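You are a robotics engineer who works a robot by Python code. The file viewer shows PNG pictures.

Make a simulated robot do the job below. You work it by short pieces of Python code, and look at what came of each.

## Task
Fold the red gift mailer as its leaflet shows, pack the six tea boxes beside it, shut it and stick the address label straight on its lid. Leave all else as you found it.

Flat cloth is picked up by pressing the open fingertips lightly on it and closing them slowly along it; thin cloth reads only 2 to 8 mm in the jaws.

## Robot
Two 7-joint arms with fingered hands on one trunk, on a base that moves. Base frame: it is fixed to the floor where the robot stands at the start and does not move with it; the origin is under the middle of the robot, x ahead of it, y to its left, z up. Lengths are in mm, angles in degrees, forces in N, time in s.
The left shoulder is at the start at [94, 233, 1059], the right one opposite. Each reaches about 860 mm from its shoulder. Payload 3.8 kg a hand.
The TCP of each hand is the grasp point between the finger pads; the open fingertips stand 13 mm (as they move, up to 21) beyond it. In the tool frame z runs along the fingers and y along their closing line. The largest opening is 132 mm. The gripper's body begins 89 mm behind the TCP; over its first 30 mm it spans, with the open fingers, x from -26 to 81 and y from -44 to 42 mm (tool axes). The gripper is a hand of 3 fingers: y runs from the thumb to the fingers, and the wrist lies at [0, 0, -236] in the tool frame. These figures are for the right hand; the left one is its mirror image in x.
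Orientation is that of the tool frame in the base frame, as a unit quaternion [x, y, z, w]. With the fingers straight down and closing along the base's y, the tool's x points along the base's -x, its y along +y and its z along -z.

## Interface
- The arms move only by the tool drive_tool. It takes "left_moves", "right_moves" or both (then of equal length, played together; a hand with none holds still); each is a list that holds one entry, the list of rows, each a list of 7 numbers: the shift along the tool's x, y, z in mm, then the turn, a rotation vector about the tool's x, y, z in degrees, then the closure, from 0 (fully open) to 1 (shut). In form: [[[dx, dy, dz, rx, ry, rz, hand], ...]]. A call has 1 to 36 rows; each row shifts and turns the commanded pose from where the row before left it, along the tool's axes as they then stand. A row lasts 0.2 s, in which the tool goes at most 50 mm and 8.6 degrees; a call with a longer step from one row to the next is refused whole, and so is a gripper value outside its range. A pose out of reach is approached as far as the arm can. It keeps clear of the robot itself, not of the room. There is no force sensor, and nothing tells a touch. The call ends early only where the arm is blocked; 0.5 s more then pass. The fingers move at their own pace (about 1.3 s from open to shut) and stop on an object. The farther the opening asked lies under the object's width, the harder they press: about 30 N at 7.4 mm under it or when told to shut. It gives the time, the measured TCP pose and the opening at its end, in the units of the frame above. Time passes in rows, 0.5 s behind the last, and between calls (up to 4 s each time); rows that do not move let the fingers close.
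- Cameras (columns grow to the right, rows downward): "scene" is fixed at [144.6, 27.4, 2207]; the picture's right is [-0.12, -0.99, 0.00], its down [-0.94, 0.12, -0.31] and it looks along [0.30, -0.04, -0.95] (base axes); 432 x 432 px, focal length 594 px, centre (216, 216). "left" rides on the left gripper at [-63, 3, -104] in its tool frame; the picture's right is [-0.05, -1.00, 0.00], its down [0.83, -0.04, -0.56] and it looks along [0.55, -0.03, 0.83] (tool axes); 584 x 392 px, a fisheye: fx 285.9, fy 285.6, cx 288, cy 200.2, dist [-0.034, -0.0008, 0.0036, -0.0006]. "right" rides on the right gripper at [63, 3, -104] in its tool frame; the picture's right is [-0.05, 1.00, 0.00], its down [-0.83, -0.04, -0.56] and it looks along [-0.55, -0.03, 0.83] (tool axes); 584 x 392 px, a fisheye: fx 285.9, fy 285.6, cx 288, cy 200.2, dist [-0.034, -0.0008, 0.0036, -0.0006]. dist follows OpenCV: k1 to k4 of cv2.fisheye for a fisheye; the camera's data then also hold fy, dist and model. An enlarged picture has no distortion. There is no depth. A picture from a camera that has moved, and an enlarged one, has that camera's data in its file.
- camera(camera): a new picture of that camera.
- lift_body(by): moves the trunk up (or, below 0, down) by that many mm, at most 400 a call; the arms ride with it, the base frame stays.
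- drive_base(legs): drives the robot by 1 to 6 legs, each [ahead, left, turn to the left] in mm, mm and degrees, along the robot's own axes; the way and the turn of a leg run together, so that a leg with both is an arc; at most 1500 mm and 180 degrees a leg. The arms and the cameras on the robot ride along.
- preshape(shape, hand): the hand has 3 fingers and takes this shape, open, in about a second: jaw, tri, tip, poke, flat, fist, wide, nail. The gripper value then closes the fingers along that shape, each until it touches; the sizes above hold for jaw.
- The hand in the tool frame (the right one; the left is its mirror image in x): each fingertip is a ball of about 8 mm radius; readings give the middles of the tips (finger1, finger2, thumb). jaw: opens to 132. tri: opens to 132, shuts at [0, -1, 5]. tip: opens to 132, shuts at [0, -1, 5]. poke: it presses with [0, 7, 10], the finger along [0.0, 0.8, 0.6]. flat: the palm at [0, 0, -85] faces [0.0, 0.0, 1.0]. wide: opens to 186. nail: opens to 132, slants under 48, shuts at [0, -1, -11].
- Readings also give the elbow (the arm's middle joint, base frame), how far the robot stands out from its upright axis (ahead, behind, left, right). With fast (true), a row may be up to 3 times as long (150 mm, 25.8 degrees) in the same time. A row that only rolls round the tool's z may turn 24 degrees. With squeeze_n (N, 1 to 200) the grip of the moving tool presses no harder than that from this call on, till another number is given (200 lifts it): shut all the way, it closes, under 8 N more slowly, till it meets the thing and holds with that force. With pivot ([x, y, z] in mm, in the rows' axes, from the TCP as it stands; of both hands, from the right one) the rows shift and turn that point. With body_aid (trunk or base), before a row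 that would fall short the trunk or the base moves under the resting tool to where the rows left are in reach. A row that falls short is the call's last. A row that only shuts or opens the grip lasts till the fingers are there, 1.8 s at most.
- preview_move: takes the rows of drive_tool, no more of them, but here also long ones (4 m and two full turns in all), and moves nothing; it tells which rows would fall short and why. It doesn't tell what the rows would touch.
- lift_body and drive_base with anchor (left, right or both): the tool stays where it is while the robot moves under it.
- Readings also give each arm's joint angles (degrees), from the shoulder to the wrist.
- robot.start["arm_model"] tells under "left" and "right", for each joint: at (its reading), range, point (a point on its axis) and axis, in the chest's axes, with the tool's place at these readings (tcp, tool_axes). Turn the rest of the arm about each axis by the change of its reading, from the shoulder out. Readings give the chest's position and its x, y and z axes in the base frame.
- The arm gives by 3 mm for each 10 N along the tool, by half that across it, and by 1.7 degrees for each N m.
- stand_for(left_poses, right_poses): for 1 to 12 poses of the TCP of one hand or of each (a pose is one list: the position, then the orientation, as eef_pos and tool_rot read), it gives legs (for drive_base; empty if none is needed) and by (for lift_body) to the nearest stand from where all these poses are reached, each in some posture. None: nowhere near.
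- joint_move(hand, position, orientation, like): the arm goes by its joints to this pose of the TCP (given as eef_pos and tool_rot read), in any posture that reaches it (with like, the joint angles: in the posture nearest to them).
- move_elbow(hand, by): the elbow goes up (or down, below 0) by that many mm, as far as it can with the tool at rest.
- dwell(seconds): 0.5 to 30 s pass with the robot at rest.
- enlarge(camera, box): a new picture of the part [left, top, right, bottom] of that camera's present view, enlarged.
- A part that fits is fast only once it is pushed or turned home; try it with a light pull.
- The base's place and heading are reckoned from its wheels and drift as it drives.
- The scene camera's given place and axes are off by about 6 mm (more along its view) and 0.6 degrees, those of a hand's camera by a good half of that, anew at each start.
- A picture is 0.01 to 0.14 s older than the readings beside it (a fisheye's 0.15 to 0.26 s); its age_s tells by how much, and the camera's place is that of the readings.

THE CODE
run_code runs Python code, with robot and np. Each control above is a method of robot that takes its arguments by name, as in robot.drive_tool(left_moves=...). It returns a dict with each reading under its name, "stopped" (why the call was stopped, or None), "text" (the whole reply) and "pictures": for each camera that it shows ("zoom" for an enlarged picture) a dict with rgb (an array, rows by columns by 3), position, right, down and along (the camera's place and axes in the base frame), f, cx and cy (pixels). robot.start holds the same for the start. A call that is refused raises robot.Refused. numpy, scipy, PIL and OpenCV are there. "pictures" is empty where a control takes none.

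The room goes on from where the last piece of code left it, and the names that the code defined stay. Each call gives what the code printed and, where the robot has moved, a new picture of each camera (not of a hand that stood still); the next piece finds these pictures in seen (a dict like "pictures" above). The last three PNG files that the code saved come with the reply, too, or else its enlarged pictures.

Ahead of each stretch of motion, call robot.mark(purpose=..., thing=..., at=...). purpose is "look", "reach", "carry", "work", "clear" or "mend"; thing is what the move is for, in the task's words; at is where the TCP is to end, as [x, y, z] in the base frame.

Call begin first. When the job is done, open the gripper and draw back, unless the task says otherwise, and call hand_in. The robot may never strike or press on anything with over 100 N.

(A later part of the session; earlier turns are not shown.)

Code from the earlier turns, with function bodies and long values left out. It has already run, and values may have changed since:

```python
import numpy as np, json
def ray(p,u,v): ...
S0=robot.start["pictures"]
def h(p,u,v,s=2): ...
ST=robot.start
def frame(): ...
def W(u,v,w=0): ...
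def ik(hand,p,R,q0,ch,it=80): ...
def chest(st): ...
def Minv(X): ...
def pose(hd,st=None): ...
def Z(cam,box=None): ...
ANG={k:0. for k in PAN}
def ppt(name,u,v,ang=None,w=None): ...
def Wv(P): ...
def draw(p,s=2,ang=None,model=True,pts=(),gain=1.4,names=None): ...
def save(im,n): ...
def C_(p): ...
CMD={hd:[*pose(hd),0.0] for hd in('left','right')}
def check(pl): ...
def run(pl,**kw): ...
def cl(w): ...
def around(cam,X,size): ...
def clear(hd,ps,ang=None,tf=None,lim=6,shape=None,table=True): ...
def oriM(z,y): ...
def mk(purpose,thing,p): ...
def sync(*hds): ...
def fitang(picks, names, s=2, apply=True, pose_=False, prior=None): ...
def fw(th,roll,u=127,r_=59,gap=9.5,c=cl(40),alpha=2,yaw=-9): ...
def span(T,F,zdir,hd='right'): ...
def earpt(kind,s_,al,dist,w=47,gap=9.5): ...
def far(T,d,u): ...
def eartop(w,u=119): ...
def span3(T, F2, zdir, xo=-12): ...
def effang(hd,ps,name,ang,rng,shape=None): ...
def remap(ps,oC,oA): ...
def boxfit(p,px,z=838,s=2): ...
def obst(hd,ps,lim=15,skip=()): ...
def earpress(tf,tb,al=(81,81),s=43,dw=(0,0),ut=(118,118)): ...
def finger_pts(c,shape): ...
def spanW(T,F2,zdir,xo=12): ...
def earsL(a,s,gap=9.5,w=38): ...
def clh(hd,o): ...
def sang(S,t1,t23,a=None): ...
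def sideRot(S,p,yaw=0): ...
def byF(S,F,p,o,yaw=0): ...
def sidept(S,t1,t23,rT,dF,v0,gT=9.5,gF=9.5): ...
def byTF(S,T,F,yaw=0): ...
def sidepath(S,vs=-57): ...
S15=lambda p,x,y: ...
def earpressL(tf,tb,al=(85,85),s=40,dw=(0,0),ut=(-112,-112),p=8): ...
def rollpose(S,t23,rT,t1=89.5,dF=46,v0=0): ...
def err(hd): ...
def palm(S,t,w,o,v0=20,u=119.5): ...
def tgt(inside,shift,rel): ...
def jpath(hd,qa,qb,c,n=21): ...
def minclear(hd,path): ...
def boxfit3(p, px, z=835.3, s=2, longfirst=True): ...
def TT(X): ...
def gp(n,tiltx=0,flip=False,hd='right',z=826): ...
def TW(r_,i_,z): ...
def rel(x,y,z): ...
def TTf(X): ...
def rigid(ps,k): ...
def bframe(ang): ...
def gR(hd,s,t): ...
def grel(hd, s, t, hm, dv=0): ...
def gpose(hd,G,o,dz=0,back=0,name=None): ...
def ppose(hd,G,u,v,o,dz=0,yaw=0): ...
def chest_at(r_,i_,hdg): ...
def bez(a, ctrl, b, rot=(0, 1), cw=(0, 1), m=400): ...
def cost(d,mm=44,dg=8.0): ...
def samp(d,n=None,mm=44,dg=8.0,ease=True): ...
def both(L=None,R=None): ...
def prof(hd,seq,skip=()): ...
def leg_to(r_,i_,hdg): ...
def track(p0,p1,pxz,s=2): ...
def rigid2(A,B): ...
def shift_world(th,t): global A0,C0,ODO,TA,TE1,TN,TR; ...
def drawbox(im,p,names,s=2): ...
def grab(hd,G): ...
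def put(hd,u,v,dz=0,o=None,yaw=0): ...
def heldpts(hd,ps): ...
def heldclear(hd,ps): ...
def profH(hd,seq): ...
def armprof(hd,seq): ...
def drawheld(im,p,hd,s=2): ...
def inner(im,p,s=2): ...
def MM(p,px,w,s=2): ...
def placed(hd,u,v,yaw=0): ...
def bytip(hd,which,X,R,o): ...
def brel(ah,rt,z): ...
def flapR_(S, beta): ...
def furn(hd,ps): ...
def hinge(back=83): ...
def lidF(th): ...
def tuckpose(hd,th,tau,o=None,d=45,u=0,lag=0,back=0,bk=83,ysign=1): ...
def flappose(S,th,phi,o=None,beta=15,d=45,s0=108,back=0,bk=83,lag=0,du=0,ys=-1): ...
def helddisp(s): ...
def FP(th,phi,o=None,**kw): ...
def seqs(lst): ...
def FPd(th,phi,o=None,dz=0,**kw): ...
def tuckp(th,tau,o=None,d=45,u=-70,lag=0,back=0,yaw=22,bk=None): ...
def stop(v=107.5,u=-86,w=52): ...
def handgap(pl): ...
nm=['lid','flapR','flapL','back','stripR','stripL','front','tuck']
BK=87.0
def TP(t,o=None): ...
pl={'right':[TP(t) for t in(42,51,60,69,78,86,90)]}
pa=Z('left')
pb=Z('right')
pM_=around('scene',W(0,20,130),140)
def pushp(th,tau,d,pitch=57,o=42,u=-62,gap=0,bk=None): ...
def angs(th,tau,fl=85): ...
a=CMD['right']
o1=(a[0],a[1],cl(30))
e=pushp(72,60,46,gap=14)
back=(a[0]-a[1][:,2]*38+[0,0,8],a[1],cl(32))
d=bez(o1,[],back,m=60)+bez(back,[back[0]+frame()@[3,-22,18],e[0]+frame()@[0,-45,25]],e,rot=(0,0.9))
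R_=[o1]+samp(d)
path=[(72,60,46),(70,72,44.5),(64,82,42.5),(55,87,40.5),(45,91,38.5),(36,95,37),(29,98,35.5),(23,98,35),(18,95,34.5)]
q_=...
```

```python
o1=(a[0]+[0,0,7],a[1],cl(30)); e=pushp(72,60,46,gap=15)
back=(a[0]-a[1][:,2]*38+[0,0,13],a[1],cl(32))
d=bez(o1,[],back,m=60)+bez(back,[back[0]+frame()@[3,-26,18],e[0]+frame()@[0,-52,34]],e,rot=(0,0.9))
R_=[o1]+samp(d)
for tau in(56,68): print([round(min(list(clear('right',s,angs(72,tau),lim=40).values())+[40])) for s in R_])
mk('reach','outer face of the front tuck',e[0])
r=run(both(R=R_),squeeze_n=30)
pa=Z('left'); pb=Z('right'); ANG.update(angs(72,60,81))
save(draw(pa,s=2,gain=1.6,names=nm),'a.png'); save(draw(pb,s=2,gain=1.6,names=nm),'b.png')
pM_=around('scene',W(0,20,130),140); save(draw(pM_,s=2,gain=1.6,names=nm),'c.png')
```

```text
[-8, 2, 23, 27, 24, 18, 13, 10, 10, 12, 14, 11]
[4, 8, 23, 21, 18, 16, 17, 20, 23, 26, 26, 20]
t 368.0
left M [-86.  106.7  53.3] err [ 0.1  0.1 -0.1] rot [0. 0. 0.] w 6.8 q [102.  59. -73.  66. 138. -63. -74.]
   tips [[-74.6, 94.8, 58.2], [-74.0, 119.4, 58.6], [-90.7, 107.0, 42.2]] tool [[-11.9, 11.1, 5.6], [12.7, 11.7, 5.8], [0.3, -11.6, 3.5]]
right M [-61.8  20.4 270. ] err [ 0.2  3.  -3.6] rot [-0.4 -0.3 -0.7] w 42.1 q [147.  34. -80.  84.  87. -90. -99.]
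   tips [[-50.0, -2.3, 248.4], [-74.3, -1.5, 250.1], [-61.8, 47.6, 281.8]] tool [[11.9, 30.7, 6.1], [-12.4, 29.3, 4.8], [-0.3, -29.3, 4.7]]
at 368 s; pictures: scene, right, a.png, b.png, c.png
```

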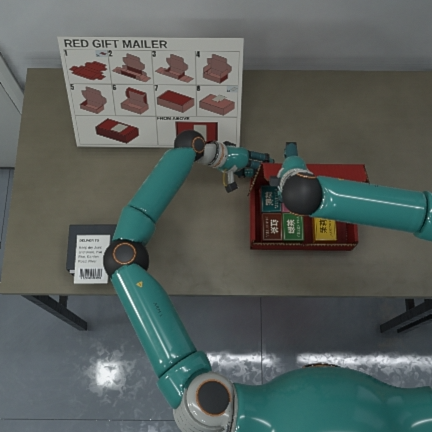

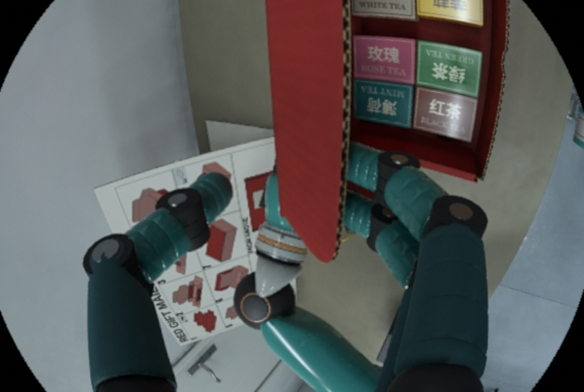

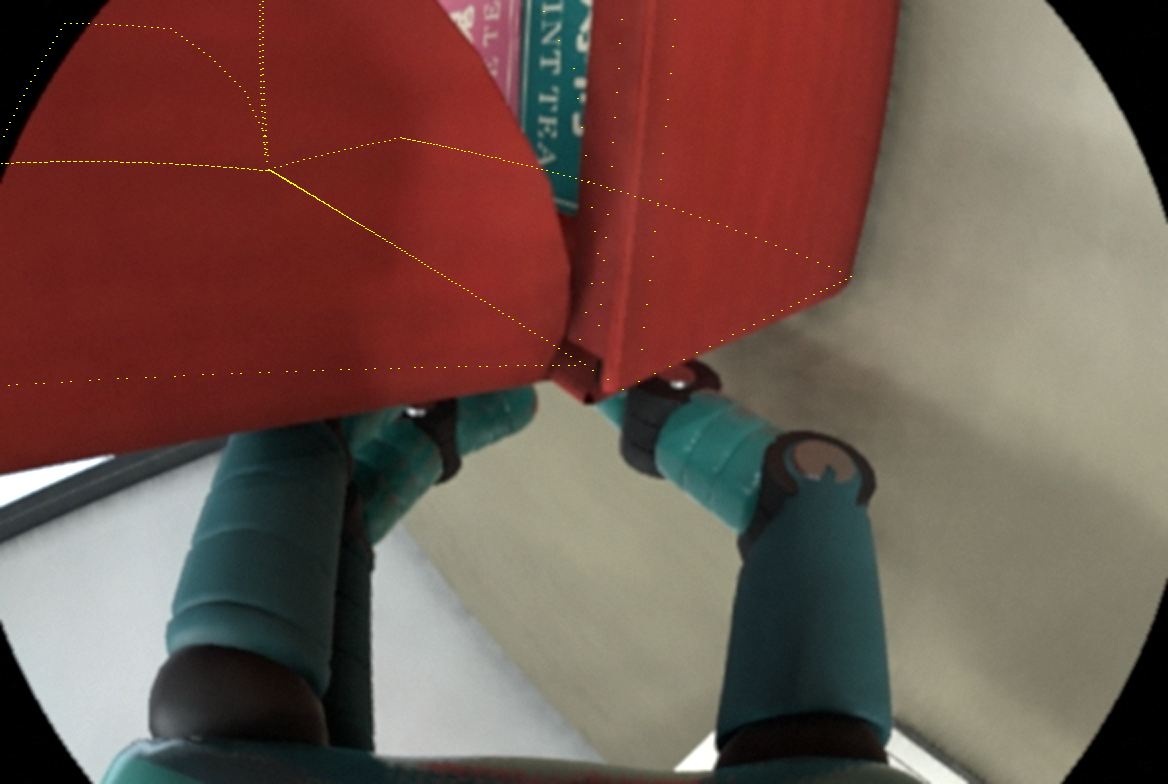

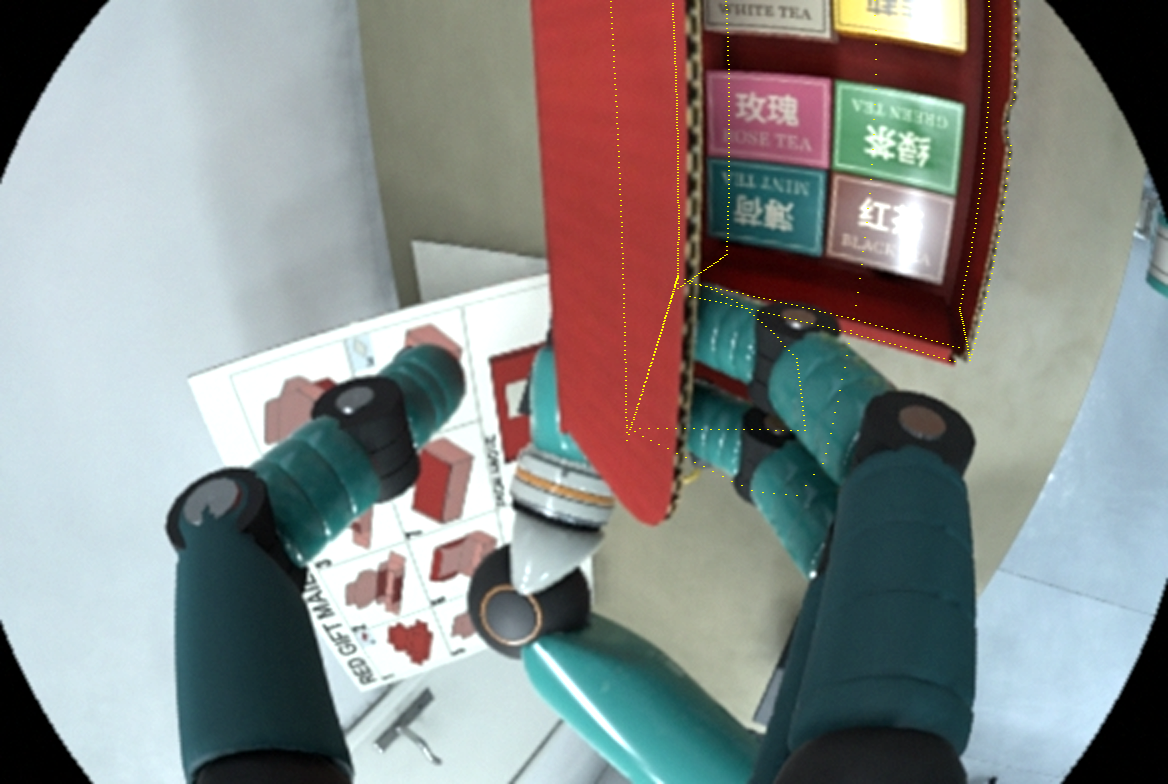

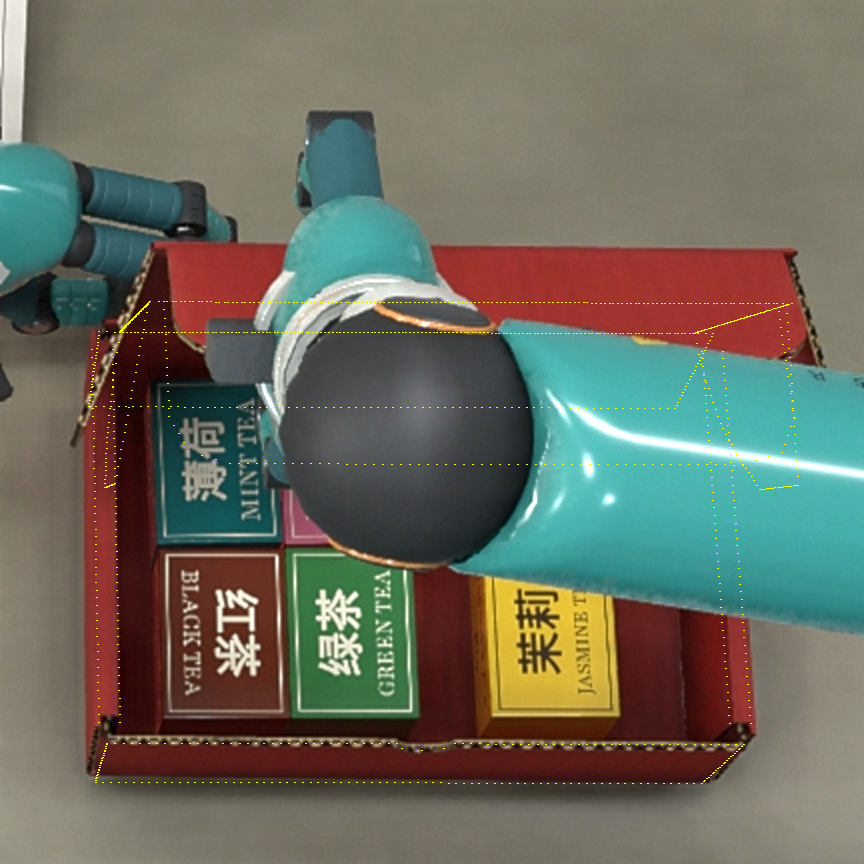

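```python
picks=[(pM_,(155,243),'lid',(-113,307)),(pM_,(795,250),'lid',(113,307)),(pM_,(73,443),'flapL',(-177,277)),(pM_,(203,352),'tuck',(-92,373)),(pM_,(775,362),'tuck',(92,373)),
 (pb,(563,430),'lid',(-113,307)),(pb,(672,515),'tuck',(-100,370))]
ANG.update(lid=12,tuck=48,flapL=70,flapR=70)
x=fitang(picks,['lid','tuck','flapL']); ANG['flapR']=ANG['flapL']; print(180-BK-ANG['lid'])
save(draw(pb,s=2,gain=1.6,names=nm),'b.png'); save(draw(pM_,s=2,gain=1.6,names=nm),'c.png')
print(clear('right',tuple(pose('right'))+(cl(42),),lim=15)); print(ppt('tuck',0,374,ANG),ppt('tuck',0,307,ANG))
save(draw(around('left',W(-116,70,80),110),s=2,gain=1.8,model=False),'a.png')
```

```text
{'lid': np.float64(13.9), 'tuck': np.float64(46.5), 'flapL': np.float64(68.8)} [] res [2.8 1.9 5.6 6.6 3.3 2.9 1.4]
79.09836679655655
{'tuck/f1tip': -0.2, 'tuck/f1l0': -0.1, 'tuck/f2tip': -0.2, 'tuck/f2l0': -0.2}
[  0.          -1.74268852 261.22795618] [  0.          54.69551606 225.12076765]
at 368 s; pictures: b.png, c.png, a.png
```

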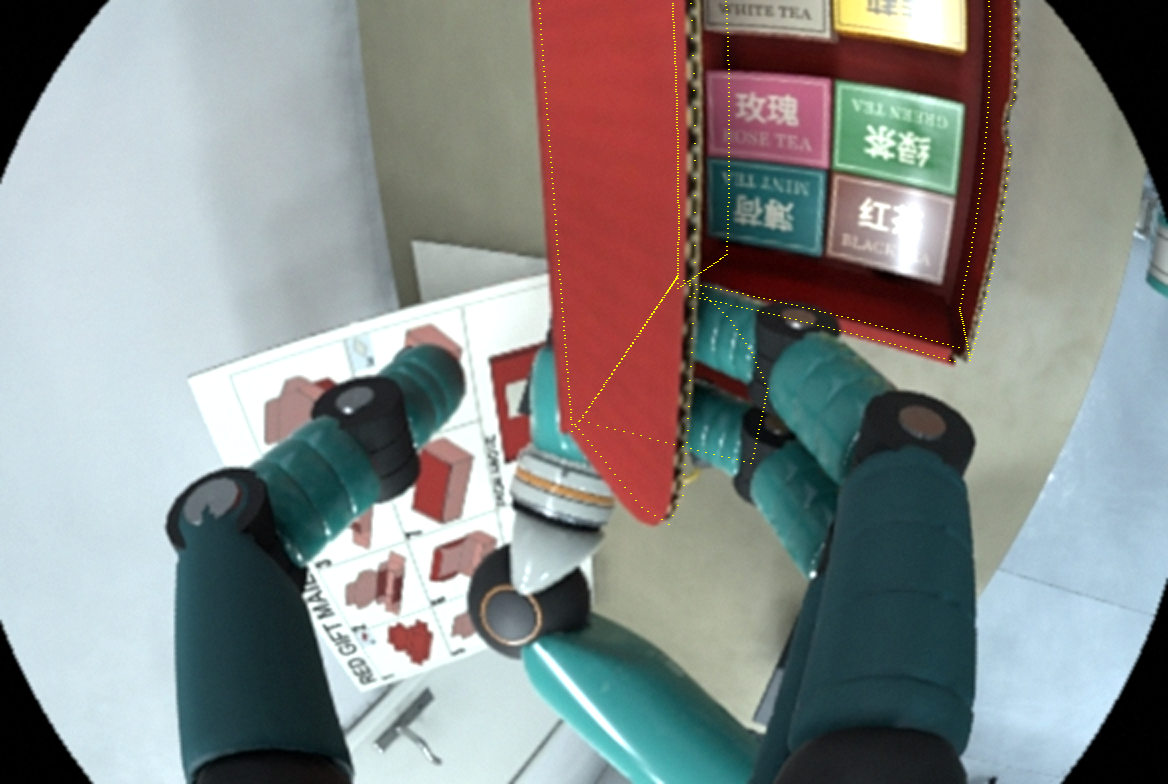

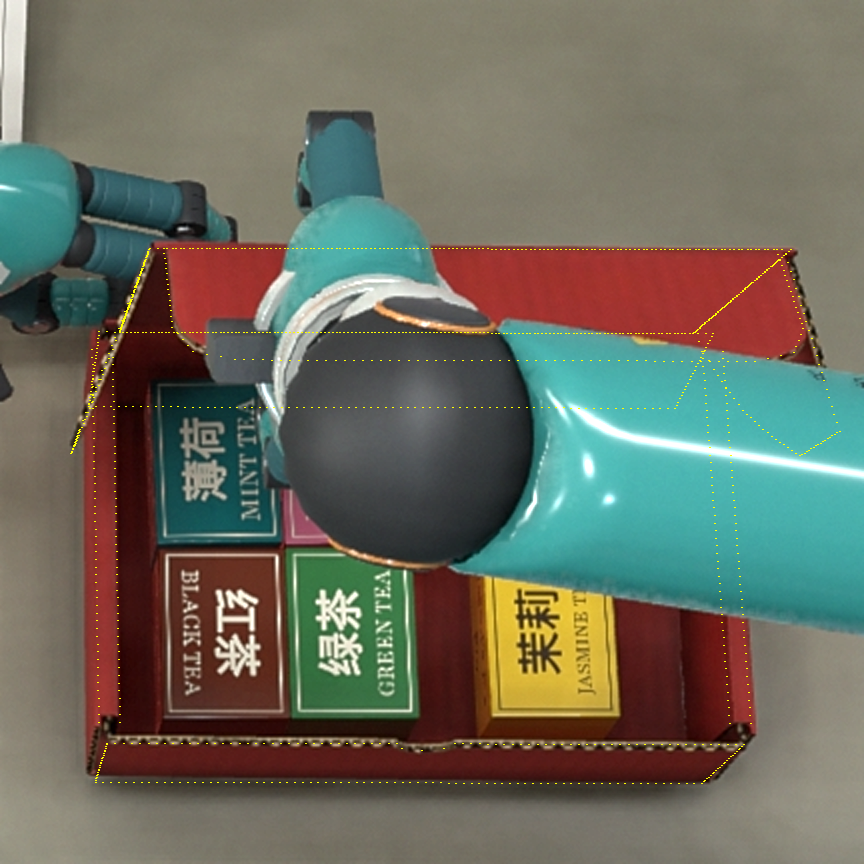

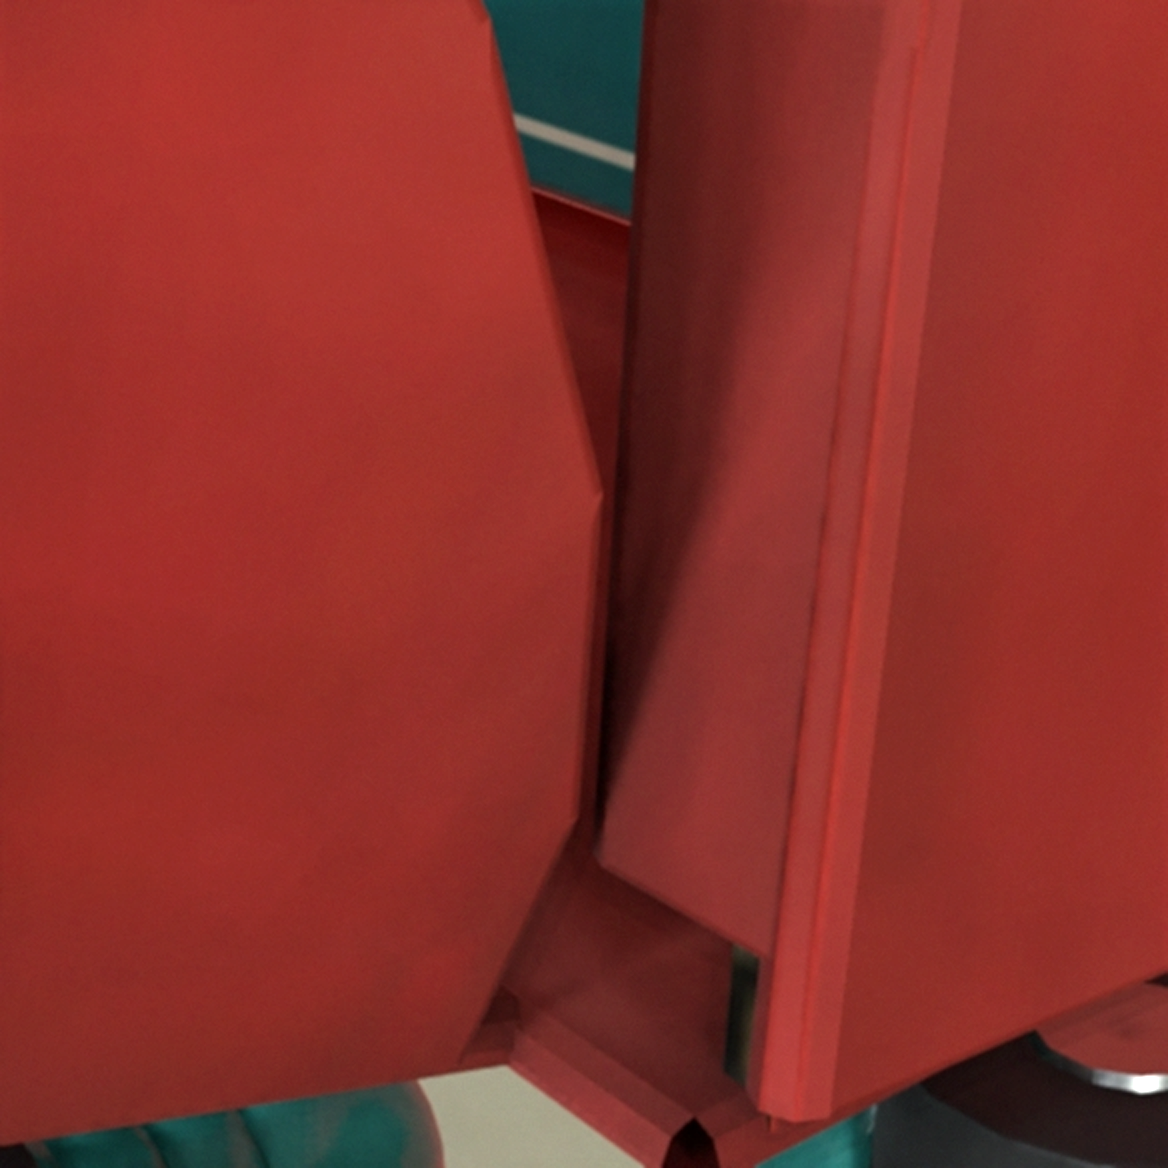

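```python
zf_=around('left',W(-116,70,80),110); q=C_(zf_)
th=180-BK-ANG['lid']; n,s=lidF(th); H=hinge(BK)
# wall's inner top edge and outer edge seen in the same picture
for px,w in[((600,865),76),((645,5),76),((765,1112),77),((830,1115),76),((958,5),76),((697,1120),75)]: print(px,MM(zf_,px,w))
for phi in(69,):
    dd=np.array([-1,0,0])*np.cos(np.radians(phi))+n*np.sin(np.radians(phi)); nn=np.cross(dd,s)
    for off in(113,114.5,116):
        O=H+[-off,0,0]; out=[]
        for p_,px in[(zf_,(465,1060)),(zf_,(580,820)),(zf_,(600,495)),(zf_,(490,20)),(pa,(520,130)),(pa,(478,50))]:
            o,d_=ray(*h(C_(p_),*px)); o=Minv(o); d_=frame().T@d_; X=o+d_*((O-o)@nn)/(d_@nn); out.append((round((X-O)@dd,1),round((X-O)@s,1)))
        print(off,out)
print(Minv(q['position']))
# the flat blank in the start picture
pS0=dict(S0['scene']); print(pS0.keys())
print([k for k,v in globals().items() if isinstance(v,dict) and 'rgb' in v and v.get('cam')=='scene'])
```

```text
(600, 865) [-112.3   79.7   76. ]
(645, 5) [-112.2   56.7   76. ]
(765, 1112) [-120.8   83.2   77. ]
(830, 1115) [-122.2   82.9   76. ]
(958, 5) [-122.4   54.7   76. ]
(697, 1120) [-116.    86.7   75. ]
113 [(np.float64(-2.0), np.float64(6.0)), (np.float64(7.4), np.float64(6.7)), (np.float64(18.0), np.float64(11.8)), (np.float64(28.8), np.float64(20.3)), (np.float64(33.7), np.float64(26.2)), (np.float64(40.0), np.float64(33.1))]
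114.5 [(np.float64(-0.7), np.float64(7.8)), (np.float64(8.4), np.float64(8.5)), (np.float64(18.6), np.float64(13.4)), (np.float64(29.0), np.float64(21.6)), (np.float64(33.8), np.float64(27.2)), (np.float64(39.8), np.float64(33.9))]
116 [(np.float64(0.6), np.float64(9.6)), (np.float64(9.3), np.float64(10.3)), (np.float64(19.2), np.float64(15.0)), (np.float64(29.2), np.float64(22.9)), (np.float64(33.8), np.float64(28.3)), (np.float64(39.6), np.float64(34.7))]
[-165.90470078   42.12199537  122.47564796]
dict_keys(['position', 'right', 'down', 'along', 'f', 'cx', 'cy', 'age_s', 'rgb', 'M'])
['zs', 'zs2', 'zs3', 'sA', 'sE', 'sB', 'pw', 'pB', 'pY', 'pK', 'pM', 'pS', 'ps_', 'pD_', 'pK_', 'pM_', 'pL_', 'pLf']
at 368 s; pictures: 751_zoom.png
```

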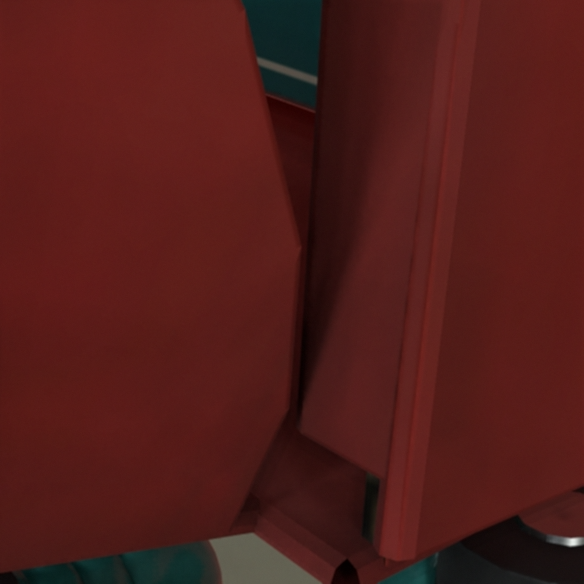

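```python
sync('right'); a=CMD['right']; Rp=pushp(72,60,46)[1]
def fp(v,w,o=44): return bytip('right','f',W(-62,v,w),Rp,o)
e=fp(-12,279)
R_=samp(bez(a,[fp(-52,240)[0],fp(-50,282)[0]],e),n=5)
for an in((79,46.5),(73,52)): print([round(min(list(clear('right',s,angs(*an,75),lim=40).values())+[40])) for s in R_])
mk('mend','front tuck of the mailer lid',e[0])
r=run(both(R=R_),squeeze_n=30)
pa=Z('left'); pb=Z('right'); ANG.update(angs(76,50,75))
save(draw(around('left',W(-116,70,80),110),s=2,gain=1.8,model=False),'a.png'); save(draw(pb,s=2,gain=1.6,names=nm),'b.png')
pM_=around('scene',W(0,20,130),140); save(draw(pM_,s=2,gain=1.6,names=nm),'c.png')
```

```text
[6, 21, 28, 17, 10]
[-2, 0, 18, 23, 26]
t 370.2
left M [-86.  106.8  53.4] err [0.1 0.2 0. ] rot [0. 0. 0.] w 6.8 q [102.  59. -73.  66. 138. -63. -74.]
   tips [[-74.6, 94.9, 58.3], [-74.1, 119.5, 58.7], [-90.7, 107.1, 42.3]] tool [[-11.9, 11.1, 5.6], [12.7, 11.7, 5.8], [0.3, -11.6, 3.5]]
right M [-61.9   9.9 299.1] err [ 0.1 -0.1 -0.2] rot [ 0.1 -0.3 -0.1] w 43.5 q [ 149.   34.  -78.   83.   89.  -92. -100.]
   tips [[-49.9, -12.5, 277.3], [-74.0, -12.2, 278.7], [-62.6, 37.4, 312.6]] tool [[11.9, 30.7, 6.1], [-12.2, 29.7, 4.9], [-0.7, -30.4, 3.7]]
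at 370 s; pictures: scene, right, a.png, b.png, c.png
```

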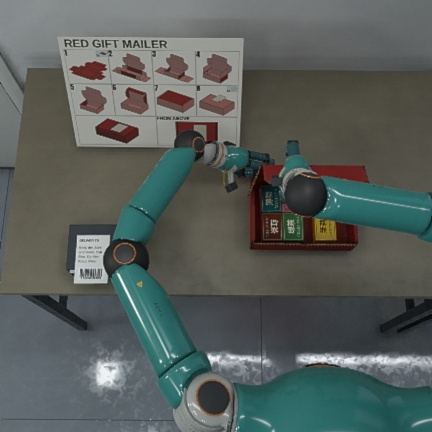

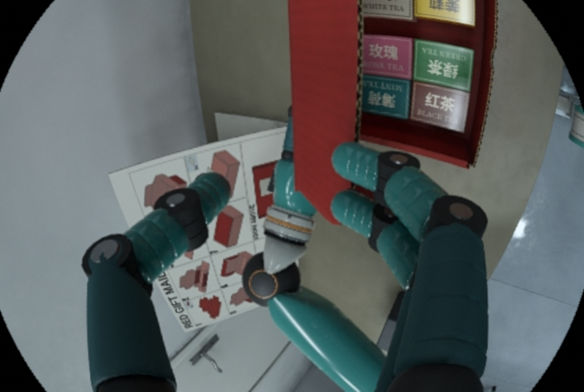

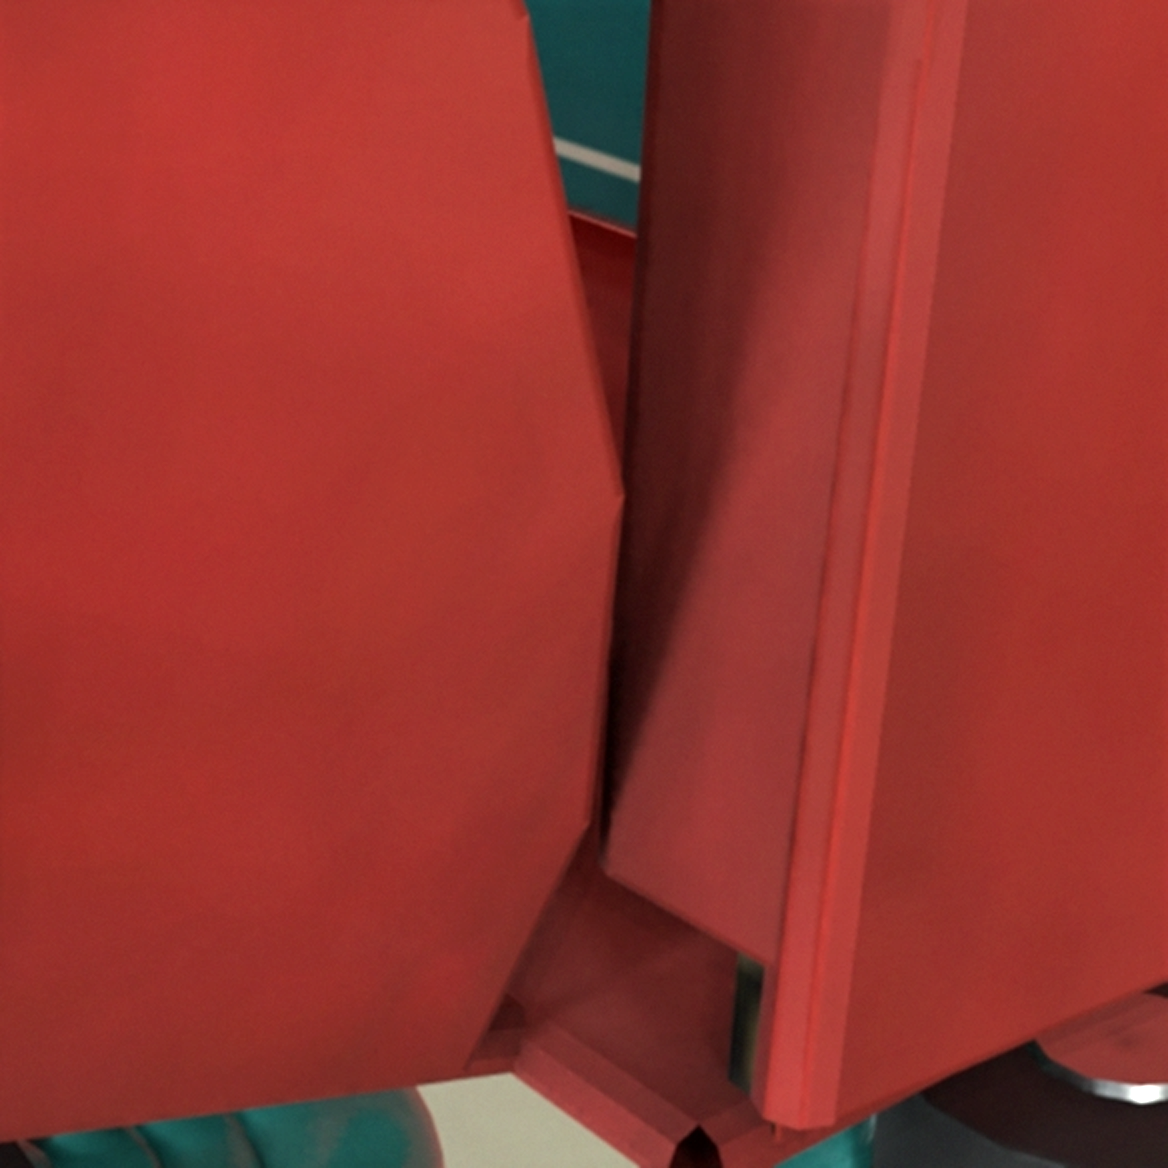

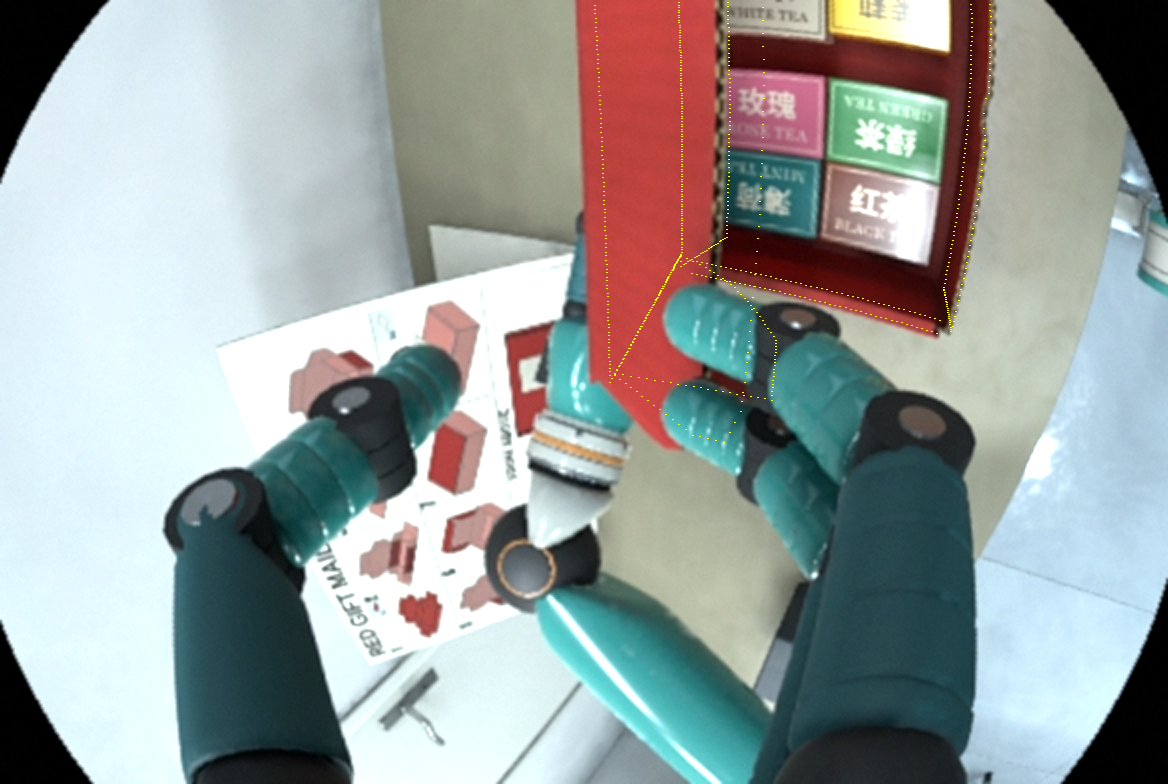

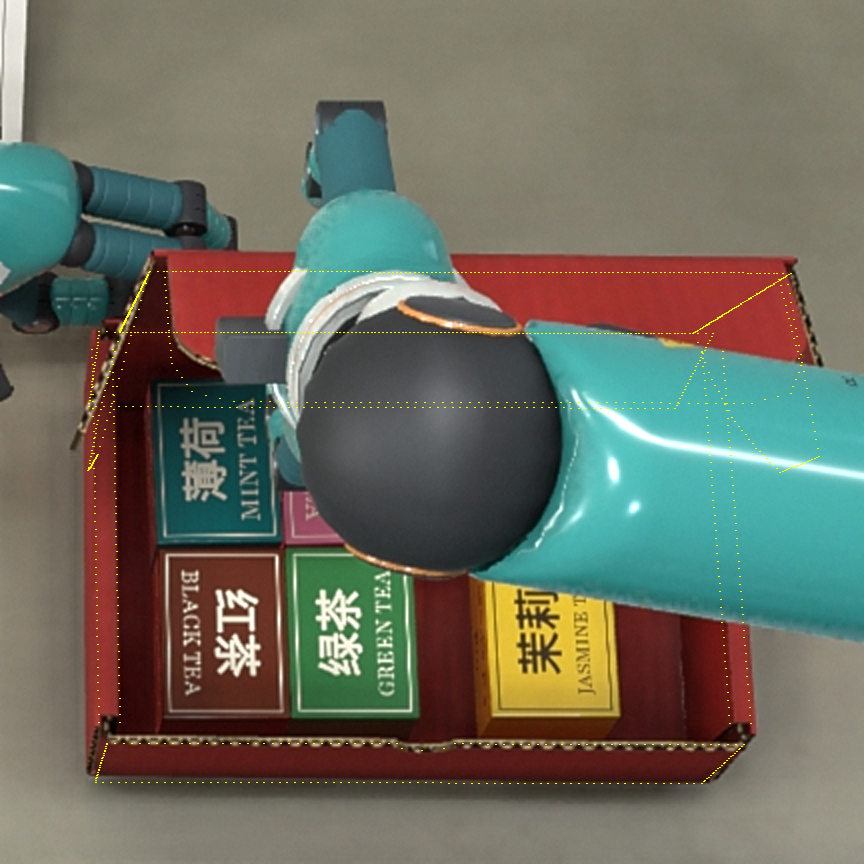

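```python
picks=[(pM_,(155,251),'lid',(-113,307)),(pM_,(795,258),'lid',(113,307)),(pM_,(73,447),'flapL',(-177,277)),(pM_,(205,370),'tuck',(-92,373)),(pb,(593,380),'lid',(-113,307)),(pb,(690,447),'tuck',(-100,370))]
x=fitang(picks,['lid','tuck','flapL']); TH=180-BK-ANG['lid']; TA0=ANG['tuck']; print(TH,TA0)
sync('right'); a=CMD['right']; OP=46
c0=pushp(TH,TA0,50,o=OP); path=[(TH-1.5,TA0+4,49.5),(TH-4,TA0+10,49),(TH-6,TA0+17,48),(TH-8,TA0+24,47),(TH-9.5,TA0+30,46.3)]
R_=[pushp(TH,TA0,52,o=OP,gap=10),c0]+[pushp(*p,o=OP) for p in path]
print([round(min(list(clear('right',s,angs(TH,TA0,70),lim=40).values())+[40])) for s in R_[:2]])
mk('work','front tuck and lid of the mailer',pushp(22,98,37)[0])
r=run(both(R=R_),squeeze_n=30)
pb=Z('right'); ANG.update(angs(path[-1][0],path[-1][1],80))
save(draw(around('left',W(-116,70,80),110),s=2,gain=1.8,model=False),'a.png'); save(draw(pb,s=2,gain=1.6,names=nm),'b.png')
pM_=around('scene',W(0,20,130),140); save(draw(pM_,s=2,gain=1.6,names=nm),'c.png')
```

```text
{'lid': np.float64(15.2), 'tuck': np.float64(45.7), 'flapL': np.float64(68.4)} [] res [3.1 1.8 4.2 5.7 1.4 1.3]
77.8391773951416 45.686931710403385
[8, -2]
t 372.1
left M [-85.9 106.6  53.6] err [0.2 0.  0.2] rot [0. 0. 0.] w 6.8 q [103.  59. -73.  66. 138. -63. -74.]
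   tips [[-74.5, 94.7, 58.5], [-73.9, 119.3, 58.9], [-90.6, 107.0, 42.5]] tool [[-11.9, 11.1, 5.6], [12.7, 11.7, 5.8], [0.3, -11.6, 3.5]]
right M [-62.2   2.1 242.1] err [-0.2 -0.6  0.8] rot [0.4 0.5 0.3] w 45.3 q [146.  36. -81.  92.  85. -88. -93.]
   tips [[-50.7, -19.5, 222.6], [-74.0, -18.3, 222.1], [-62.3, 30.3, 256.0]] tool [[11.6, 28.8, 4.3], [-11.7, 28.1, 5.6], [0.0, -31.2, 3.9]]
at 372 s; pictures: scene, right, a.png, b.png, c.png
```

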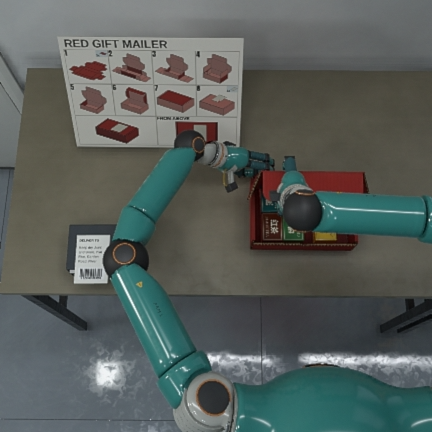

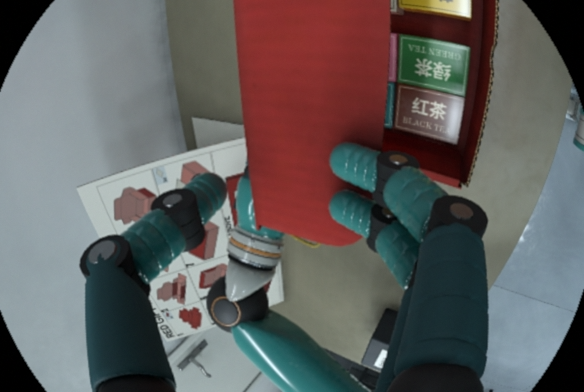

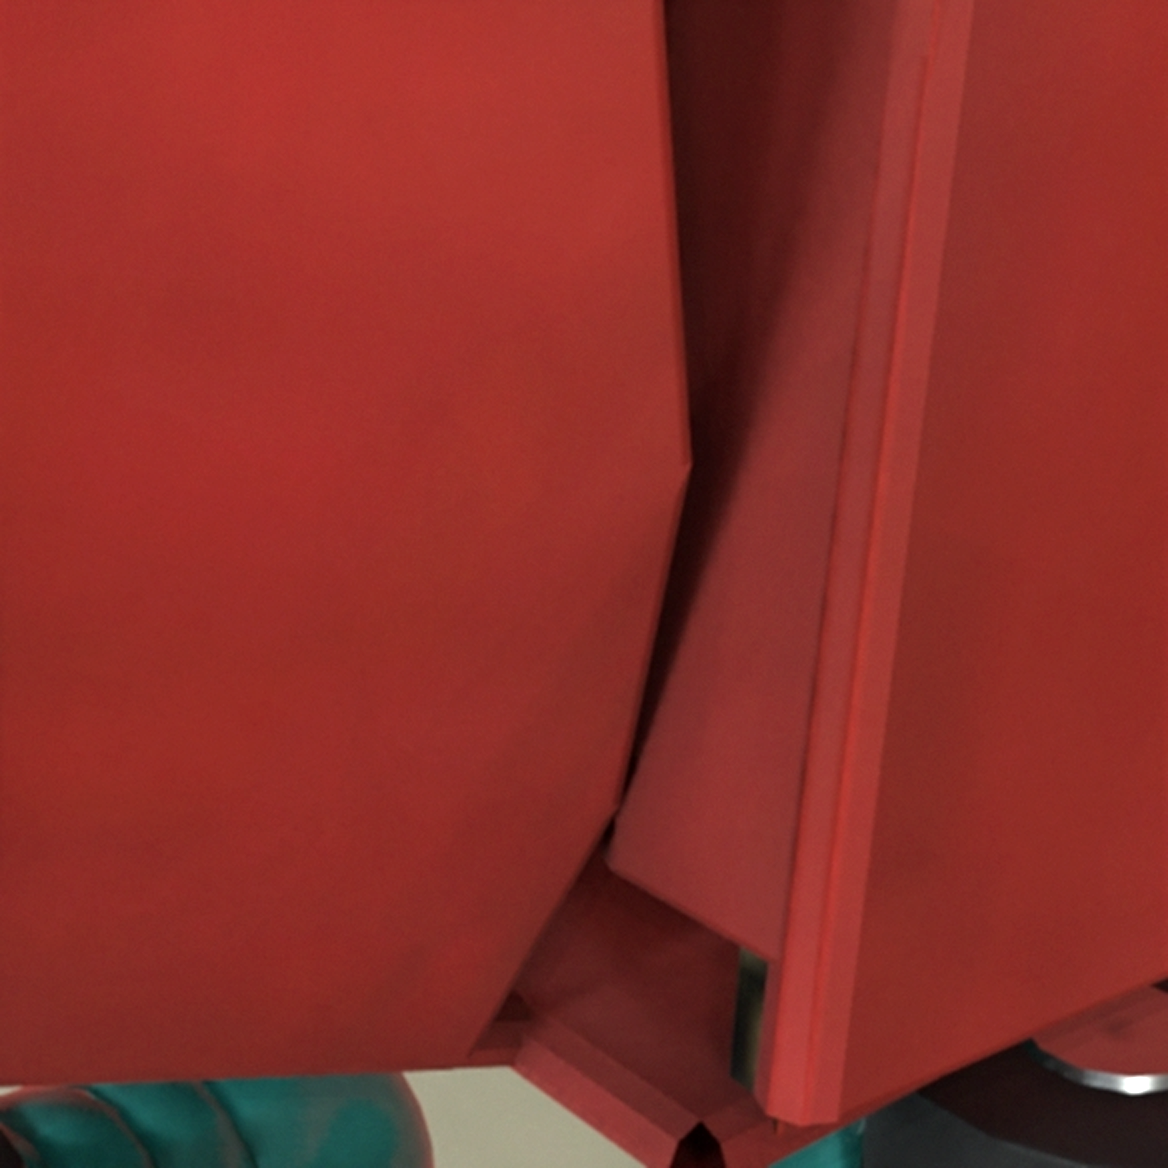

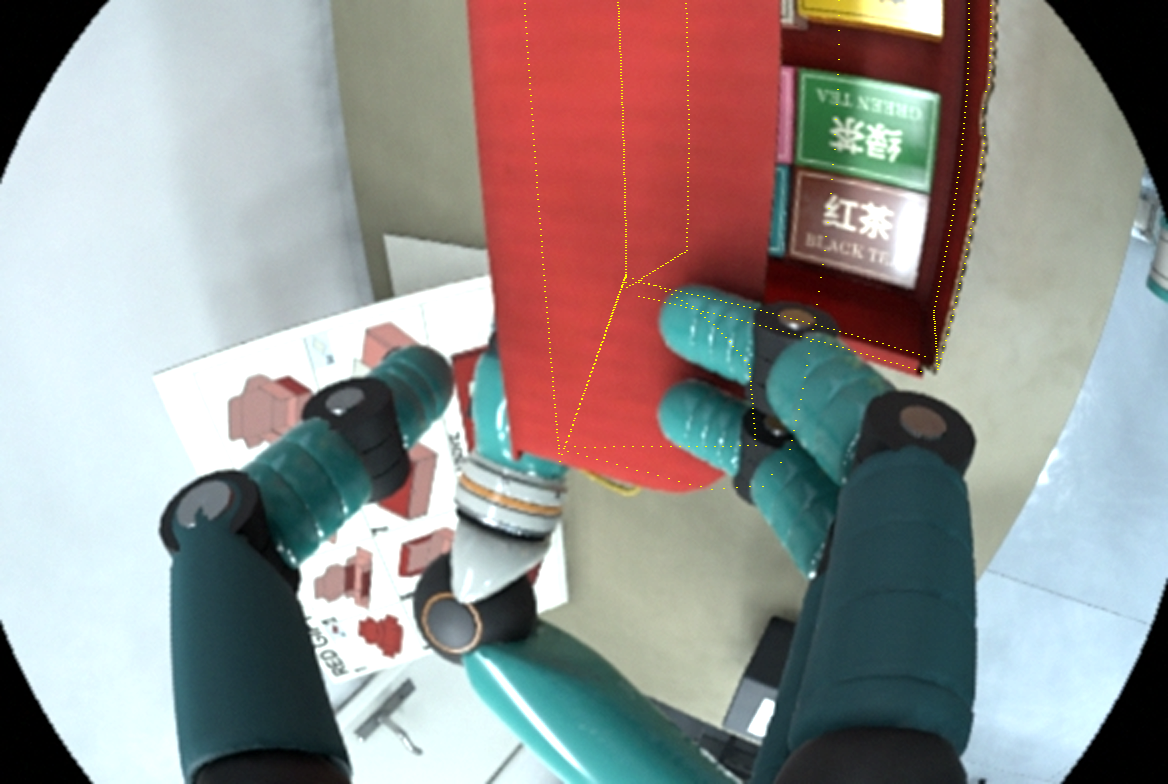

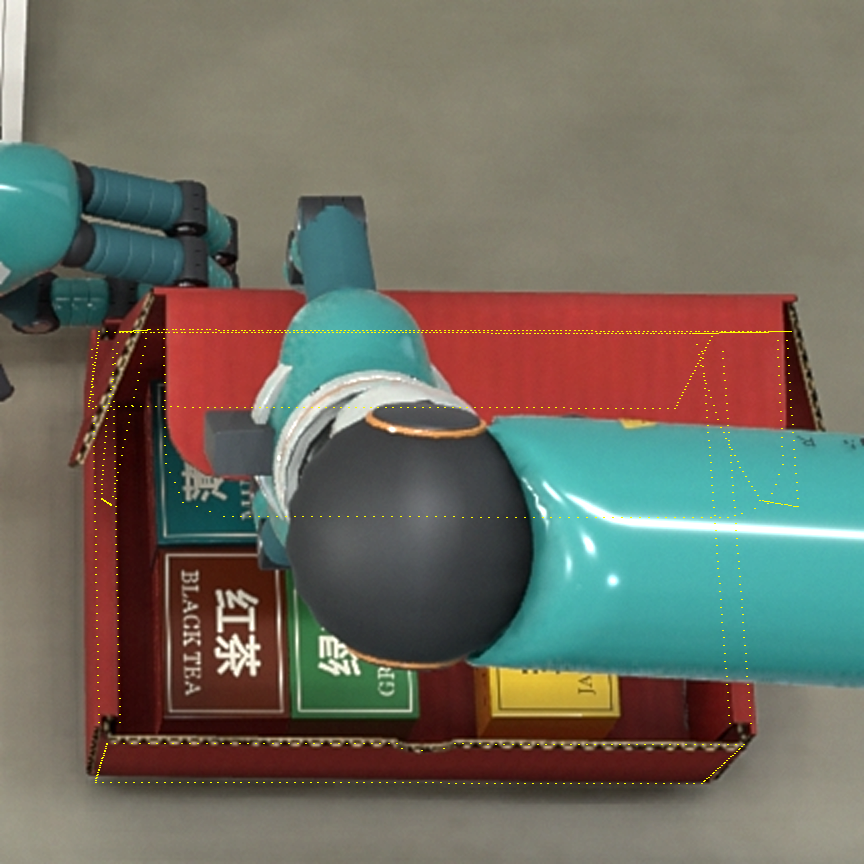

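```python
TH=78
def flappush(S,th,phi,gap=0,d=43,s0=97,lean=52,o=4,yawlag=0):
    sg=1 if S=='R' else -1; hd='right' if S=='R' else 'left'; n,s=lidF(th); eu=np.array([sg,0,0.])
    dd=lambda p: eu*np.cos(np.radians(p))+n*np.sin(np.radians(p))
    P=hinge(BK)+eu*112+s*s0+dd(phi)*d-dd(phi+90)*(9+gap)
    m=dd(phi+90-yawlag); l=np.radians(lean); R=frame()@oriM(m*np.sin(l)-s*np.cos(l),m*np.cos(l)+s*np.sin(l))
    return bytip(hd,'f',Wv(P),R,o)
def PP(phi,gap=0,**k): return {hd:flappush(S,TH,phi,gap,**k) for S,hd in(('L','left'),('R','right'))}
for phi in(67,95,122):
    x=PP(phi); print(phi,[clear(hd,x[hd],angs(TH,48,phi),lim=12) for hd in x]); print([ik(hd,x[hd][0],x[hd][1],[120,60,-80,80,110,-70,-30],chest(ST))[0].round().tolist() for hd in x])
sync('left','right'); e=PP(67,14)
a=CMD['left']; dL=bez(a,[W(-100,130,62),W(-200,120,120),W(-185,45,165)],e['left'],rot=(0.2,0.9))
a=CMD['right']; up=(a[0]+frame()@[6,14,52],a[1],a[2])
dR=bez(a,[],up,m=60)+bez(up,[up[0]+frame()@[10,5,25],W(170,10,320),W(215,40,215)],e['right'],rot=(0,0.85),cw=(0.1,0.6))
R_=samp(dR); L=samp(dL,n=10); L=[tuple(CMD['left'])]*(len(R_)-len(L))+L; pl=both(L,R_); check(pl)
for hd in pl: print([round(min(list(clear(hd,s,angs(TH,47,67),lim=40).values())+[40])) for s in pl[hd]])
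print([furn('left',s)['leaf'][0] for s in L])
```

```text
67 [{'flapL/f1tip': -2.1, 'flapL/f1l0': -1.8, 'flapL/f1l1': 3.5, 'flapL/f2tip': -2.1, 'flapL/f2l0': -1.8, 'flapL/f2l1': 3.4, 'flapL/thtip': 11.9}, {'flapR/f1tip': -2.1, 'flapR/f1l0': -1.8, 'flapR/f1l1': 3.5, 'flapR/f2tip': -2.1, 'flapR/f2l0': -1.8, 'flapR/f2l1': 3.4, 'flapR/thtip': 11.9}]
[[99.0, 68.0, -51.0, 75.0, 131.0, -87.0, -85.0], [101.0, 63.0, -52.0, 72.0, 130.0, -87.0, -84.0]]
95 [{'flapL/f1tip': -2.2, 'flapL/f1l0': -1.9, 'flapL/f1l1': 3.4, 'flapL/f2tip': -2.2, 'flapL/f2l0': -1.9, 'flapL/f2l1': 3.2, 'flapL/thtip': 11.7}, {'flapR/f1tip': -2.2, 'flapR/f1l0': -1.9, 'flapR/f1l1': 3.4, 'flapR/f2tip': -2.2, 'flapR/f2l0': -1.9, 'flapR/f2l1': 3.2, 'flapR/thtip': 11.7}]
[[91.0, 84.0, -53.0, 104.0, 129.0, -50.0, -59.0], [94.0, 79.0, -53.0, 102.0, 126.0, -51.0, -57.0]]
122 [{'flapL/f1tip': -2.1, 'flapL/f1l0': -1.8, 'flapL/f1l1': 3.6, 'flapL/f2tip': -2.1, 'flapL/f2l0': -1.8, 'flapL/f2l1': 3.3, 'flapL/thtip': 11.8}, {'flapR/f1tip': -2.1, 'flapR/f1l0': -1.8, 'flapR/f1l1': 3.6, 'flapR/f2tip': -2.1, 'flapR/f2l0': -1.8, 'flapR/f2l1': 3.3, 'flapR/thtip': 11.8}]
[[106.0, 91.0, -75.0, 125.0, 80.0, -24.0, 9.0], [108.0, 86.0, -75.0, 123.0, 78.0, -26.0, 11.0]]
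left 16 rows; ik err 0.0 margin 19 q [ 94.  65. -39.  72. 124. -93. -83.] elbow [-428. -189.  230.]
right 16 rows; ik err 0.0 margin 20 q [ 99.  62. -47.  69. 127. -91. -85.] elbow [ 432. -192.  243.]
every row is in reach
left fingertips at the last pose, as now bent (base frame): [[611.0, -88.0, 960.0], [632.0, -100.0, 966.0], [633.0, -81.0, 947.0]]
right fingertips at the last pose, as now bent (base frame): [[569.0, -383.0, 974.0], [592.0, -376.0, 979.0], [600.0, -417.0, 933.0]]
[1, 1, 1, 1, 1, 1, 7, 11, 12, 18, 28, 35, 38, 34, 22, 12]
[11, 8, 16, 20, 23, 23, 22, 18, 14, 16, 20, 28, 37, 34, 25, 12]
[86, 86, 86, 86, 86, 86, 82, 85, 92, 100, 111, 125, 141, 158, 176, 181]
at 372 s; pictures: scene
```

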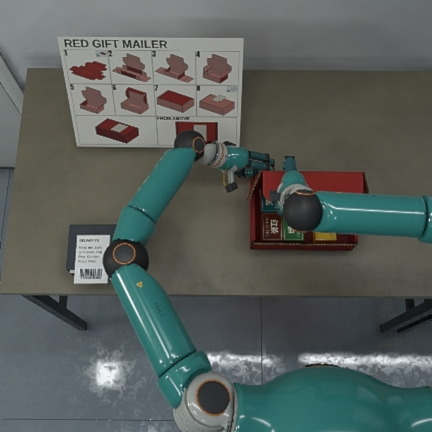

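```python
e=PP(67,13,lean=57)
a=CMD['left']; dL=bez(a,[W(-100,130,62),W(-200,120,120),W(-185,45,165)],e['left'],rot=(0.2,0.9))
a=CMD['right']
dR=bez(a,[],up,m=60)+bez(up,[up[0]+frame()@[10,5,25],W(170,10,320),W(215,40,215)],e['right'],rot=(0,0.85),cw=(0.1,0.6))
R_=samp(dR); L=samp(dL,n=11); L=[tuple(CMD['left'])]*(len(R_)-len(L))+L; pl=both(L,R_)
mk('mend','side flaps of the mailer lid',PP(122)['right'][0])
r=run(pl,squeeze_n=30)
pa=Z('left'); pb=Z('right'); ANG.update(angs(TH,48,67))
save(draw(pa,s=2,gain=1.6,names=nm),'a.png'); save(draw(pb,s=2,gain=1.6,names=nm),'b.png')
pM_=around('scene',W(0,20,130),150); save(draw(pM_,s=2,gain=1.6,names=nm),'c.png')
```

```text
t 375.7
left M [-156.6   37.9  158.9] err [ 1.1 -0.1  0.4] rot [-0.   0.1  0. ] w 5.2 q [105.  71. -65.  69. 144. -85. -94.]
   tips [[-151.9, 22.1, 160.7], [-142.1, 43.1, 165.3], [-158.8, 40.6, 147.5]] tool [[-12.0, 9.8, 5.8], [11.6, 10.2, 6.2], [-0.6, -11.0, 4.6]]
right M [158.3  37.1 158.2] err [ 0.7 -0.9 -0.3] rot [-0.2 -0.2  0.1] w 4.6 q [106.  65. -64.  67. 142. -86. -93.]
   tips [[154.5, 21.3, 160.8], [144.8, 43.0, 165.0], [160.6, 40.8, 147.2]] tool [[12.2, 10.0, 4.7], [-11.9, 9.9, 5.1], [-0.4, -11.1, 4.1]]
at 376 s; pictures: scene, right, left, a.png, b.png, c.png
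```

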